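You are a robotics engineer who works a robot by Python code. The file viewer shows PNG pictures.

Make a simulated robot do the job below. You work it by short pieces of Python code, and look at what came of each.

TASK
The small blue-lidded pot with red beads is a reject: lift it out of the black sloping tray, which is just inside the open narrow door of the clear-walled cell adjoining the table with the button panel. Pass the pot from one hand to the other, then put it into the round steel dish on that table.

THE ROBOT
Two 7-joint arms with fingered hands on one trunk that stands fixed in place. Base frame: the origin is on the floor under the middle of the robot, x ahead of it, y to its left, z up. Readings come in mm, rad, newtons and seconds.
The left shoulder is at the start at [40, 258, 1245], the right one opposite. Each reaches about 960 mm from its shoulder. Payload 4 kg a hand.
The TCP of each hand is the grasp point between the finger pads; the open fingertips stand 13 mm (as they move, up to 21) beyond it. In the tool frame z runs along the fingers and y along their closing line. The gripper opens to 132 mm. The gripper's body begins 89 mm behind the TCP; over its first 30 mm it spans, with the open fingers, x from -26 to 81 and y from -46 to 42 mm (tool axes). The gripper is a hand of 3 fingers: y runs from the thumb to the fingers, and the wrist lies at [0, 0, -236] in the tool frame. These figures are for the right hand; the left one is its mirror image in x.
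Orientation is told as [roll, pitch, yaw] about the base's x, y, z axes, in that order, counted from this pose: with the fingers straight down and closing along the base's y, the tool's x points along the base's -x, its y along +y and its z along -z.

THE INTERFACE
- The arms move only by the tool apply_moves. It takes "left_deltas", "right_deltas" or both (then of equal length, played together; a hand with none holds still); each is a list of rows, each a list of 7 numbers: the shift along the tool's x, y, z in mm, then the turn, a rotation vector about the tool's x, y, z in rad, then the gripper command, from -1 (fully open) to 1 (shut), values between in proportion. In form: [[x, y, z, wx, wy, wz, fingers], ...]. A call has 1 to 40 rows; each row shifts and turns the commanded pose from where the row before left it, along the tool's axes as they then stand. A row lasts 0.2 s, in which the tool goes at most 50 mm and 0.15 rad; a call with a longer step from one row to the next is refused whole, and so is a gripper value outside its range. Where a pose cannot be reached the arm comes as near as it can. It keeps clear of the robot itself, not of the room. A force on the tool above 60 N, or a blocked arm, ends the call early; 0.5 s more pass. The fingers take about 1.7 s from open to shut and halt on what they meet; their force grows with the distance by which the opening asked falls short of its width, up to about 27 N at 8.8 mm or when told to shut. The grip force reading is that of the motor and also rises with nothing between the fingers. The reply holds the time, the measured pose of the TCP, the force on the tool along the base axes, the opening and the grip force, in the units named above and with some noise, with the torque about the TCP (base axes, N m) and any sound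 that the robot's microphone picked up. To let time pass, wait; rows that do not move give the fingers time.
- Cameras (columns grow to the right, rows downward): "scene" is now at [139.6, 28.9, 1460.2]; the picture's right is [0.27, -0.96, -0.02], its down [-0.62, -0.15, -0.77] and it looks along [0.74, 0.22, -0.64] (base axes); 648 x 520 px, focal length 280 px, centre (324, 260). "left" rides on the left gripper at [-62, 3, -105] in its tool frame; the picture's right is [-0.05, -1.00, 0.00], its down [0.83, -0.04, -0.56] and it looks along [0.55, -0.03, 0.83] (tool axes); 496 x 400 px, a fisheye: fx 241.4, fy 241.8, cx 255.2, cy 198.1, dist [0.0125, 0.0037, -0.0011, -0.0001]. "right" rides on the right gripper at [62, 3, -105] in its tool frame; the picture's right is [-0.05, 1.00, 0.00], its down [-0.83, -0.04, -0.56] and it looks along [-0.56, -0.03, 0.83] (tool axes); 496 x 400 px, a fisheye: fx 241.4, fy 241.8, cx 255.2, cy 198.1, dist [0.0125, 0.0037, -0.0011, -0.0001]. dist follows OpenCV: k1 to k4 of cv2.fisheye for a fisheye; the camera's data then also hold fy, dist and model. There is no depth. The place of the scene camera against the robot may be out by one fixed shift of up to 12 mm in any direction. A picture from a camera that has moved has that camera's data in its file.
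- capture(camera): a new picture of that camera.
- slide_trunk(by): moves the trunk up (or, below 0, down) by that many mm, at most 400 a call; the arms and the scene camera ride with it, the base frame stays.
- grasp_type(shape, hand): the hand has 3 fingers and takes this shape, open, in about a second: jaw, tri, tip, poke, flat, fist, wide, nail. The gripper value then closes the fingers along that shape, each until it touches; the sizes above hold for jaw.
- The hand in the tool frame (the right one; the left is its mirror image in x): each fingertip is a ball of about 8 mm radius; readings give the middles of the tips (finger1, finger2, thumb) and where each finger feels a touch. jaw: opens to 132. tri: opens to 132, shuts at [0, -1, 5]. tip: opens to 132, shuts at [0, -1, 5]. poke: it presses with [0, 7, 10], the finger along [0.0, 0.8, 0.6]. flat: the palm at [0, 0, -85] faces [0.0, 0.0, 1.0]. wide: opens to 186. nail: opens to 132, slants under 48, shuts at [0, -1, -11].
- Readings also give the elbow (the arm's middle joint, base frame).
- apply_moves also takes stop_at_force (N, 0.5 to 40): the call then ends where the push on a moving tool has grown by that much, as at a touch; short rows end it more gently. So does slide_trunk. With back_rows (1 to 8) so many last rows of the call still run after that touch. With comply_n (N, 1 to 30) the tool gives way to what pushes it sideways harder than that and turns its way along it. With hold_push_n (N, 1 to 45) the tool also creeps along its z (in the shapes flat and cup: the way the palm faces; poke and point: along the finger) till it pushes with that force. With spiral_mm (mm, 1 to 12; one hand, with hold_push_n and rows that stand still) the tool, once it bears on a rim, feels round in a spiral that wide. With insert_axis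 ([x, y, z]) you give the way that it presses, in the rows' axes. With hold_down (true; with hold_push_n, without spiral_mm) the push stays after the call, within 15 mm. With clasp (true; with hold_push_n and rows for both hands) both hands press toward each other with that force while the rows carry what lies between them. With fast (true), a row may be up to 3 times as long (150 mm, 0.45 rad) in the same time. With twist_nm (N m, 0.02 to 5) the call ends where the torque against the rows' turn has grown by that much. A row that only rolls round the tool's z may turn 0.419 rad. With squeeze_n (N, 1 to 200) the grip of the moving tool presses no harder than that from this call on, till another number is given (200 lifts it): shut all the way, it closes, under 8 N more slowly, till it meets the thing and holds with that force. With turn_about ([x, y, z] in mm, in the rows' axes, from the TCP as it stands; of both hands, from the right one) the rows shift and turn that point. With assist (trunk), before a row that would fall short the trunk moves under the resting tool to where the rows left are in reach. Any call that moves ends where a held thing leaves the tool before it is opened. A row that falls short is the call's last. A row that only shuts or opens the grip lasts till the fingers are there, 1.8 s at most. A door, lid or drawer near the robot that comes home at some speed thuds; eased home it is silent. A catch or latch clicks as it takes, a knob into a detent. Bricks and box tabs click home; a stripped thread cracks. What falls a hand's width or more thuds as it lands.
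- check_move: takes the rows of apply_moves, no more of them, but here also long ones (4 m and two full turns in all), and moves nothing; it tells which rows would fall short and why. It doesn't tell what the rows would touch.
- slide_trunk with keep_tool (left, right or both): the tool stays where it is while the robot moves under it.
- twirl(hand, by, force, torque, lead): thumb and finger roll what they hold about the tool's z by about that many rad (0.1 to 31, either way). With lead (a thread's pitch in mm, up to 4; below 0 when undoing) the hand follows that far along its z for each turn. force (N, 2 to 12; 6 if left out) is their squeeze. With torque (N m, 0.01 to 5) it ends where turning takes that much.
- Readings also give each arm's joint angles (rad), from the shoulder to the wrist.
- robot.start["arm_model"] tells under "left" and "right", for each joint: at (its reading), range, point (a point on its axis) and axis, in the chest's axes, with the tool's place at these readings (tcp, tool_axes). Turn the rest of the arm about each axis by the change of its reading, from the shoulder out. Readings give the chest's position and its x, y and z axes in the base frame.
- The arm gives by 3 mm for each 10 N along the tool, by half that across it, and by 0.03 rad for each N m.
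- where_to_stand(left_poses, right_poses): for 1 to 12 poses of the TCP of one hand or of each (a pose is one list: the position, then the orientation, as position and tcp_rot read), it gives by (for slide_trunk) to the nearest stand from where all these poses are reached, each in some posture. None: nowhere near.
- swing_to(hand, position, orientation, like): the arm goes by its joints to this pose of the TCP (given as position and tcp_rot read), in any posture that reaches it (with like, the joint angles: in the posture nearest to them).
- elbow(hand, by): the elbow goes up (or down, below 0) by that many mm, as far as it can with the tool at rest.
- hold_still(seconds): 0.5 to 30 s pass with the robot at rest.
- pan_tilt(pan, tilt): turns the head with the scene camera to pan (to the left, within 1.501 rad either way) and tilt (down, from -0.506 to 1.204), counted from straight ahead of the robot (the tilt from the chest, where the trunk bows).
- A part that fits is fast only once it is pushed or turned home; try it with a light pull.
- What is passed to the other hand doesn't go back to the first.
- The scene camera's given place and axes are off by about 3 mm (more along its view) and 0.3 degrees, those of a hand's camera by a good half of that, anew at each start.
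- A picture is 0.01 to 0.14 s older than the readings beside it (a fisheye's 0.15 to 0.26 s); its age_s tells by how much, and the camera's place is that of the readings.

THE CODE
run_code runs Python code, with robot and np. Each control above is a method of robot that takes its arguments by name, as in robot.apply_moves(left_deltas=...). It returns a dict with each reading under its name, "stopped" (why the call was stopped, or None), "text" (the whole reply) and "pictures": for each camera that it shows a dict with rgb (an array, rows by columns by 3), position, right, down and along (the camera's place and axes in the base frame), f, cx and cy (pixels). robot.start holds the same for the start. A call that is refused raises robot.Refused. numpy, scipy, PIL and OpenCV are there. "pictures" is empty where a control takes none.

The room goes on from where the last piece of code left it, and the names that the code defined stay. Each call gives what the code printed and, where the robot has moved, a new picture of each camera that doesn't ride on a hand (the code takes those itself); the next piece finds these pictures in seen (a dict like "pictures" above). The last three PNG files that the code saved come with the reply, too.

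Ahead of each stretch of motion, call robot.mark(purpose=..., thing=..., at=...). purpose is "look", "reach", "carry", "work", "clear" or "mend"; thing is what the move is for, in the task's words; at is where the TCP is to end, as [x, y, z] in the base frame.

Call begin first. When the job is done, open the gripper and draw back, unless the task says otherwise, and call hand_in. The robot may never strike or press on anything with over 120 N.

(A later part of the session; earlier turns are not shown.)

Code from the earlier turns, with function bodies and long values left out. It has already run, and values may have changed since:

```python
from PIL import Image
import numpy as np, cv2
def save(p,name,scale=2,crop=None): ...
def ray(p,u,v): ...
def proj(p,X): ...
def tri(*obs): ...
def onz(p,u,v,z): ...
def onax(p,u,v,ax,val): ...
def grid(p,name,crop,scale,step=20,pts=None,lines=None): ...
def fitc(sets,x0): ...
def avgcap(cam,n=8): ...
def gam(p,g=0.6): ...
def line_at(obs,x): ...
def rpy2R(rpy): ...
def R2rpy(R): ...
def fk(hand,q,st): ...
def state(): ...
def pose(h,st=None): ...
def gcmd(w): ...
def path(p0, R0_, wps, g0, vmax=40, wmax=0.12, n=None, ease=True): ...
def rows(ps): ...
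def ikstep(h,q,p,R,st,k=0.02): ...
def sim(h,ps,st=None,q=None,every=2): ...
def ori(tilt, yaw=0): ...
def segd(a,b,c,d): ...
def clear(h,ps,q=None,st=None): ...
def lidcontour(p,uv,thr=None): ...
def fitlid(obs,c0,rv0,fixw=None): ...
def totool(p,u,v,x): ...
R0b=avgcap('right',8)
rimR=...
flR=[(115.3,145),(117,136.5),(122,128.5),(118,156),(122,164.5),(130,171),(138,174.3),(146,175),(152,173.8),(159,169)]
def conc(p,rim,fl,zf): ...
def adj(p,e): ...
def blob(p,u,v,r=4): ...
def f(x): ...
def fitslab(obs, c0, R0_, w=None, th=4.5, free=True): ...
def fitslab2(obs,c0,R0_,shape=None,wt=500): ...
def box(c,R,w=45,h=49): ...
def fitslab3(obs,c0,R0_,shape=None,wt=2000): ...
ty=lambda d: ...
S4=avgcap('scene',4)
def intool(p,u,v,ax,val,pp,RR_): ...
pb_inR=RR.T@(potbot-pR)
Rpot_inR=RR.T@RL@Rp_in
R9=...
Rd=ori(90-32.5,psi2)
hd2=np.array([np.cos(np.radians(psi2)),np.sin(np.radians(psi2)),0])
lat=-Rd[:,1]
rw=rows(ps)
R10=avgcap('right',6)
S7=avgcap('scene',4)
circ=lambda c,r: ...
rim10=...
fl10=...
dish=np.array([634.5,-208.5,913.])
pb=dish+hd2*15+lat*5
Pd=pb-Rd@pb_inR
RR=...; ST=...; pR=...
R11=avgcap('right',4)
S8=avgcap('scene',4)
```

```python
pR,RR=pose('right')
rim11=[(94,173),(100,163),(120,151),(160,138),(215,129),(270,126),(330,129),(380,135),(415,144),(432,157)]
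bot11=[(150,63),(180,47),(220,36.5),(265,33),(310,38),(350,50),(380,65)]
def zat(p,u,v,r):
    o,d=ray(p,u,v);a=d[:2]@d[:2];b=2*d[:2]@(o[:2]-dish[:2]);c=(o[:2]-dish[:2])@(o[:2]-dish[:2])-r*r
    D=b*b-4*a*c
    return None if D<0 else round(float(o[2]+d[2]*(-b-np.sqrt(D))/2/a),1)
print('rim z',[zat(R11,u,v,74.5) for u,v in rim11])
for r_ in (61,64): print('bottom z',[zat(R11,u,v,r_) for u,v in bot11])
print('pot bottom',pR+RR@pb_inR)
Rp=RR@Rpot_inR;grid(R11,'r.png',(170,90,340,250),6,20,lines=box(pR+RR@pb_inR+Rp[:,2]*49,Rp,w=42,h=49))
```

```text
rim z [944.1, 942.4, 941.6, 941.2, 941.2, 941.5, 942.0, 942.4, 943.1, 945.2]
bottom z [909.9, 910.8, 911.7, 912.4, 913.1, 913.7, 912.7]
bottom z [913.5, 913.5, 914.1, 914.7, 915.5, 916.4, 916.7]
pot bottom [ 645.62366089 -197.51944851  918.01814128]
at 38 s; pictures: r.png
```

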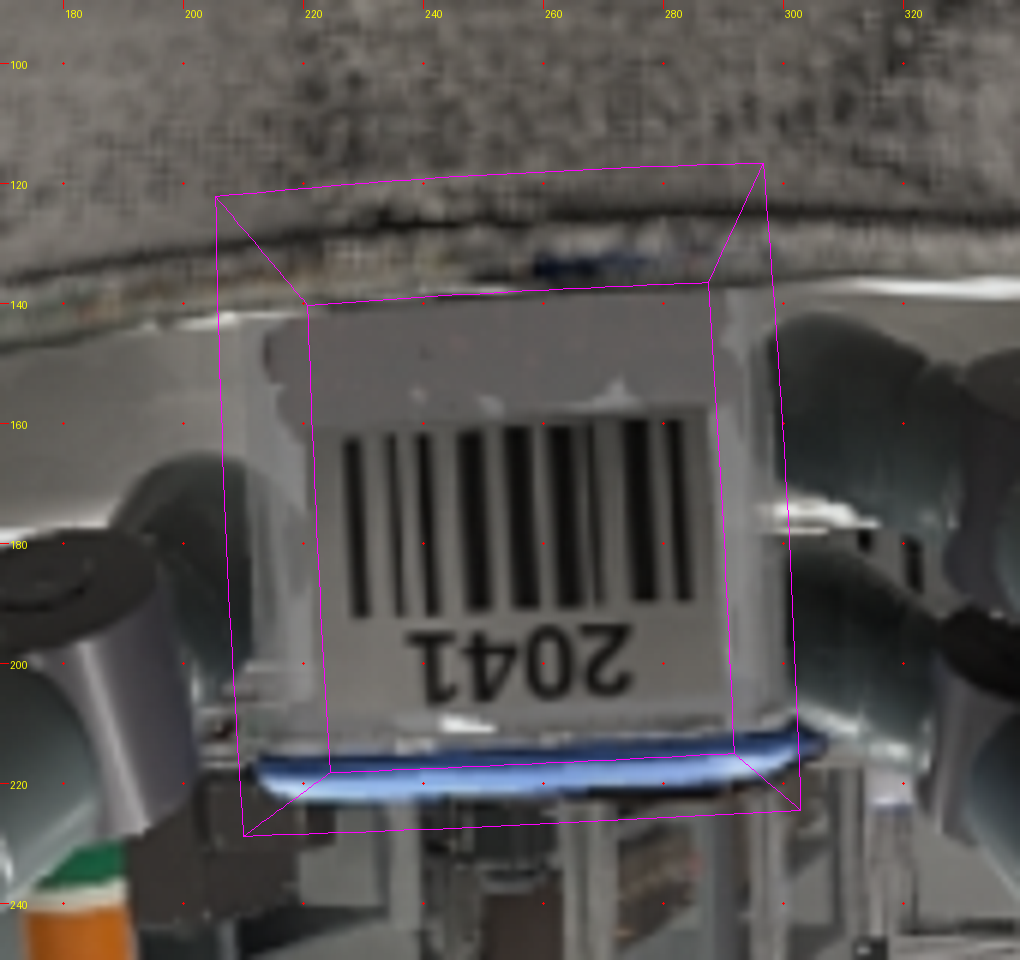

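```python
def cat(items,name):
    ims=[]
    for p,crop,sc in items:
        im=Image.fromarray(p['rgb']).crop(crop);ims.append(im.resize((im.width*sc,im.height*sc),Image.BICUBIC))
    W=max(i.width for i in ims);o=Image.new('RGB',(W,sum(i.height for i in ims)));y=0
    for i in ims:o.paste(i,(0,y));y+=i.height
    o.save(name)
cat([(gam(p,.7),(195,190,335,235),9) for p in (R9,R10,R11)],'a.png')
cat([(S7,(385,240,445,285),12),(S8,(380,258,440,303),12)],'b.png')
```

```text
at 38 s; pictures: a.png, b.png
```

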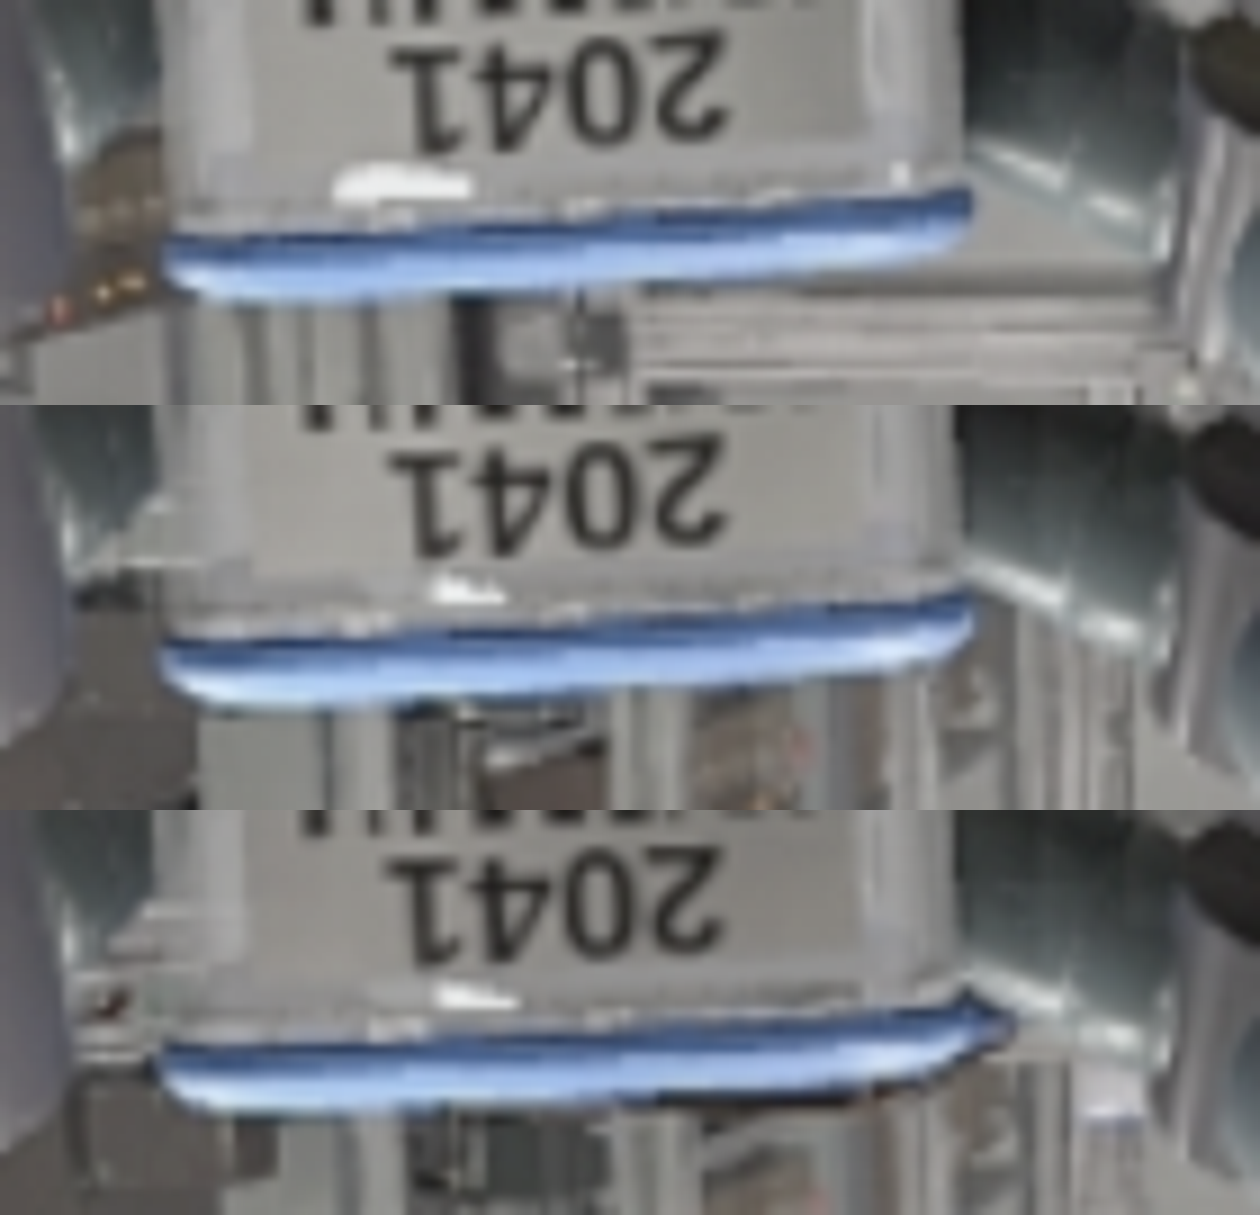

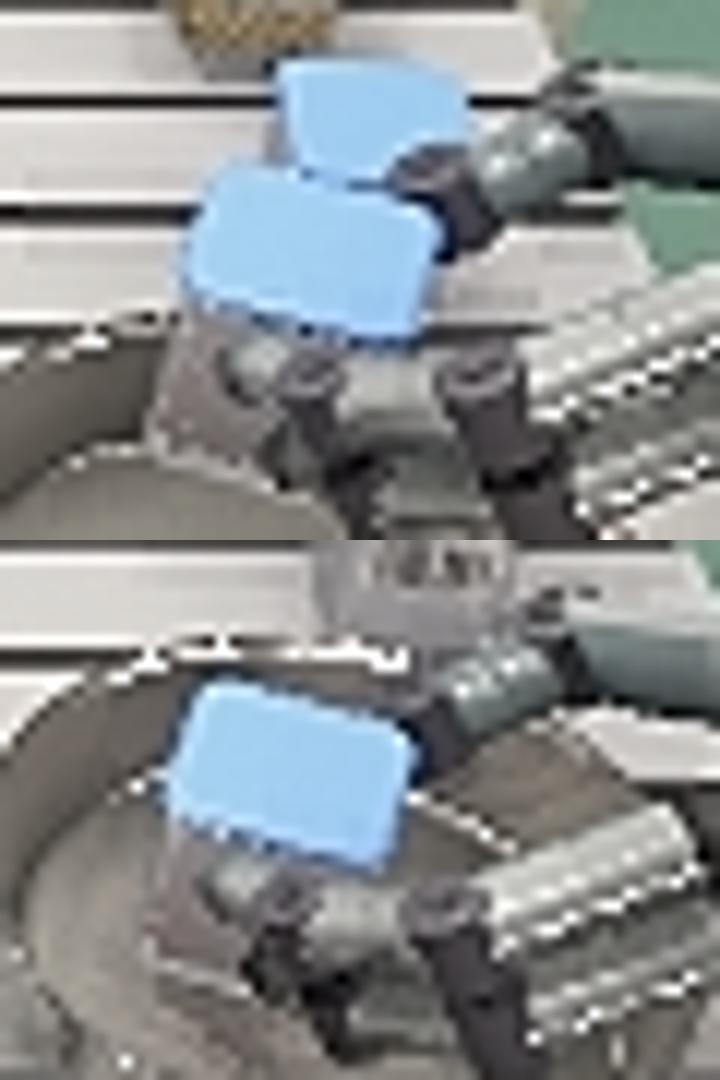

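```python
g=gcmd(56)
up=np.array([0,0,1.])
W=[(-hd2*3+up*7,g),(-hd2*8+up*15,g),(-hd2*16+up*24,g),(-hd2*24+up*30,gcmd(64)),(-hd2*26+up*30,gcmd(78)),(-hd2*18+up*22,gcmd(92)),(-hd2*7+up*10,gcmd(100))]
rw=[[0,0,0,0,0,0,g]]+[[*map(float,RR.T@w),0,0,0,gg] for w,gg in W]
end=pR+sum(w for w,_ in W)
c=robot.check_move(right_deltas=rw)['text'];print(c,end)
if 'every row is in reach' in c:
    robot.mark(purpose='clear',thing='blue-lidded pot in the round steel dish',at=[float(v) for v in end])
    ST=robot.apply_moves(right_deltas=rw);print(ST['text'])
    R12=avgcap('right',4);S9=avgcap('scene',4);save(R12,'r.png',2);grid(S9,'s.png',(360,200,510,340),7,20)
    cat([(S4,(60,200,530,430),2),(S9,(60,200,530,430),2)],'c.png')
```

```text
every row is in reach
right fingertips at the last pose, as now bent (base frame): [[575.0, -288.0, 1072.0], [580.0, -276.0, 1092.0], [627.0, -305.0, 1083.0]] [ 601.31286241 -297.18163668 1085.8       ]
t: 41.4
left_position: [471.7, 292.7, 1267.1]
left_tcp_rot: [0.002, 0.0, -0.346]
left_contact_force: [-0.4, -0.5, -0.5]
left_ft_torque: [0.01, -0.03, -0.02]
left_grip_width: 83.2
left_finger_force: 0.1
left_shape: jaw
left_fingertips: [[-11.8, 50.3, 5.7], [11.9, 50.4, 6.7], [-0.8, -50.9, 4.1]]
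left_joint angles: [-0.379, 2.232, 0.967, 1.927, 2.25, -1.682, 2.077]
left_elbow: [157.6, 509.7, 1442.3]
right_position: [600.2, -298.2, 1085.0]
right_tcp_rot: [0.007, -1.003, 1.14]
right_contact_force: [0.7, -0.8, 0.4]
right_ft_torque: [-0.03, 0.04, -0.01]
right_grip_width: 91.3
right_finger_force: 0.0
right_shape: jaw
right_fingertips: [[11.8, 57.2, 5.1], [-11.4, 56.8, 5.5], [-0.3, -58.9, 4.2]]
right_joint angles: [1.286, 1.333, -1.124, 1.841, 2.22, -0.918, -2.449]
right_elbow: [146.2, -582.9, 1218.7]
right joints allow a turn about the tool's z of: [5.585, -0.524]
trunk travel left (down, up): [-275.0, 187.0]
chest position: [4.6, -0.1, 1249.6]
chest axes: [[0.9957, 0.0001, -0.0924], [0.0, 1.0, 0.0006], [0.0924, -0.0006, 0.9957]]
head pan, tilt: [0.0, 0.621]
at 42 s; pictures: scene, r.png, s.png, c.png
```

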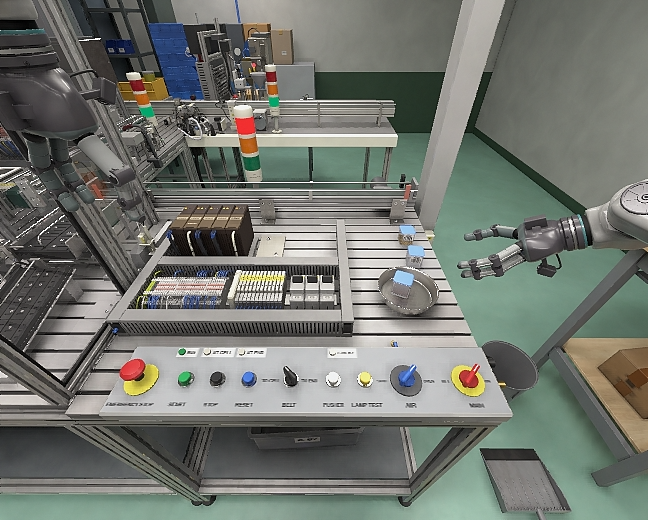

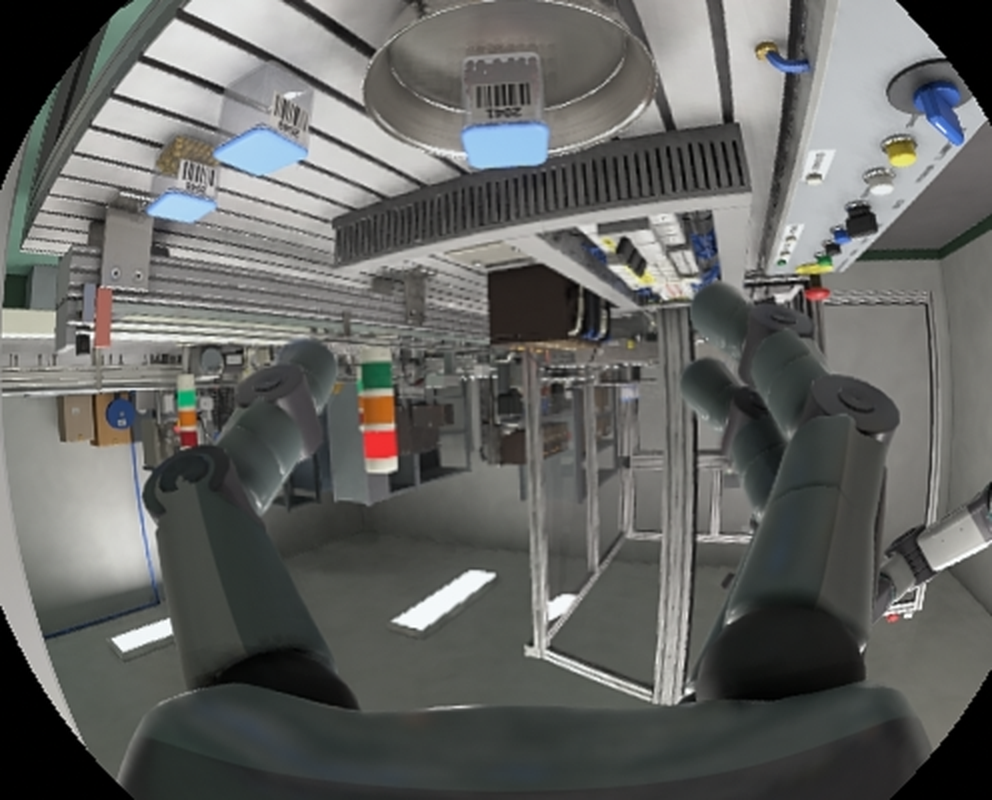

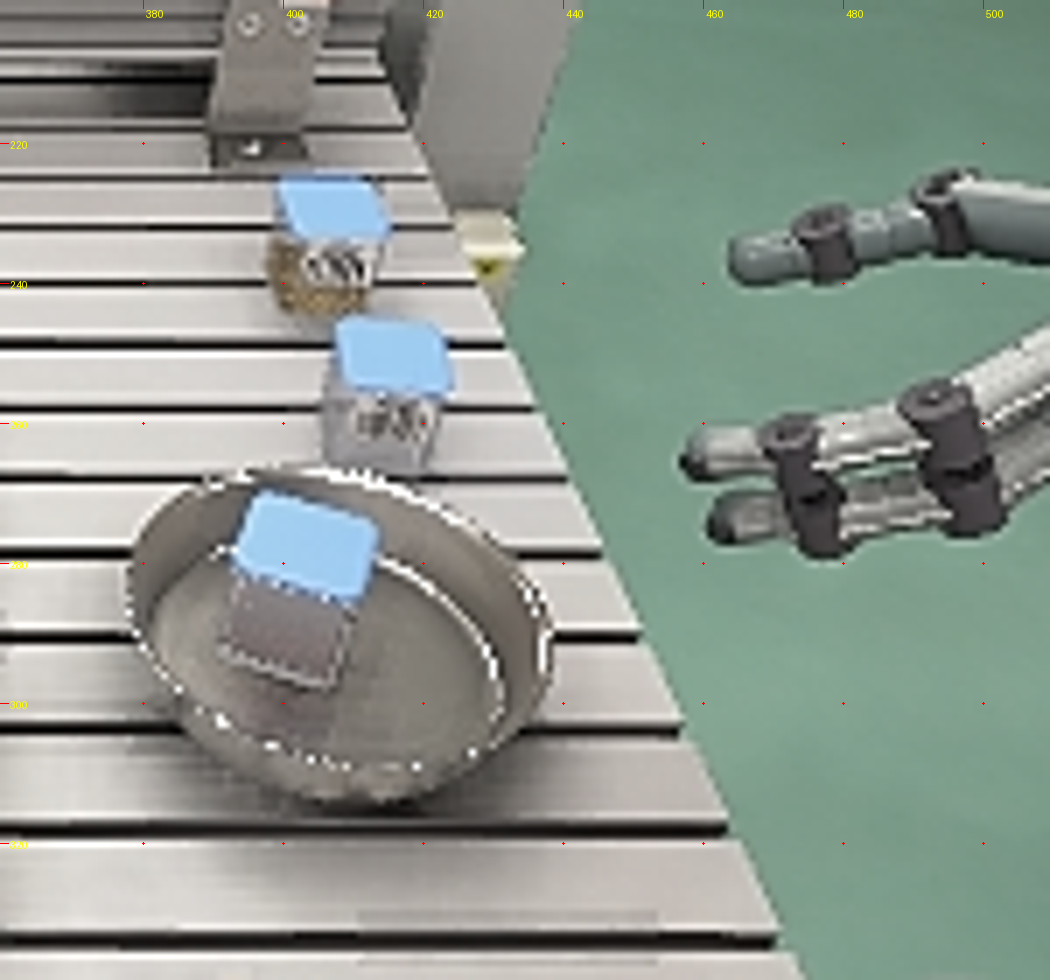

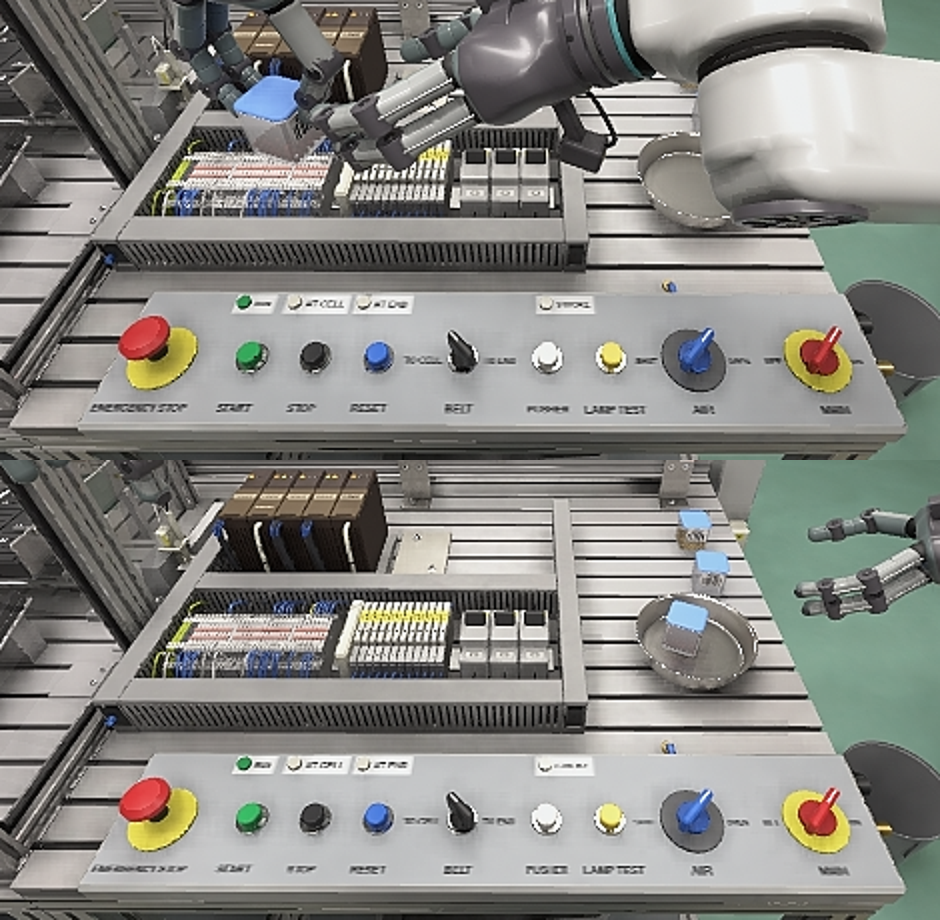

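Request:
hand_in()

```text
Handed in.
```

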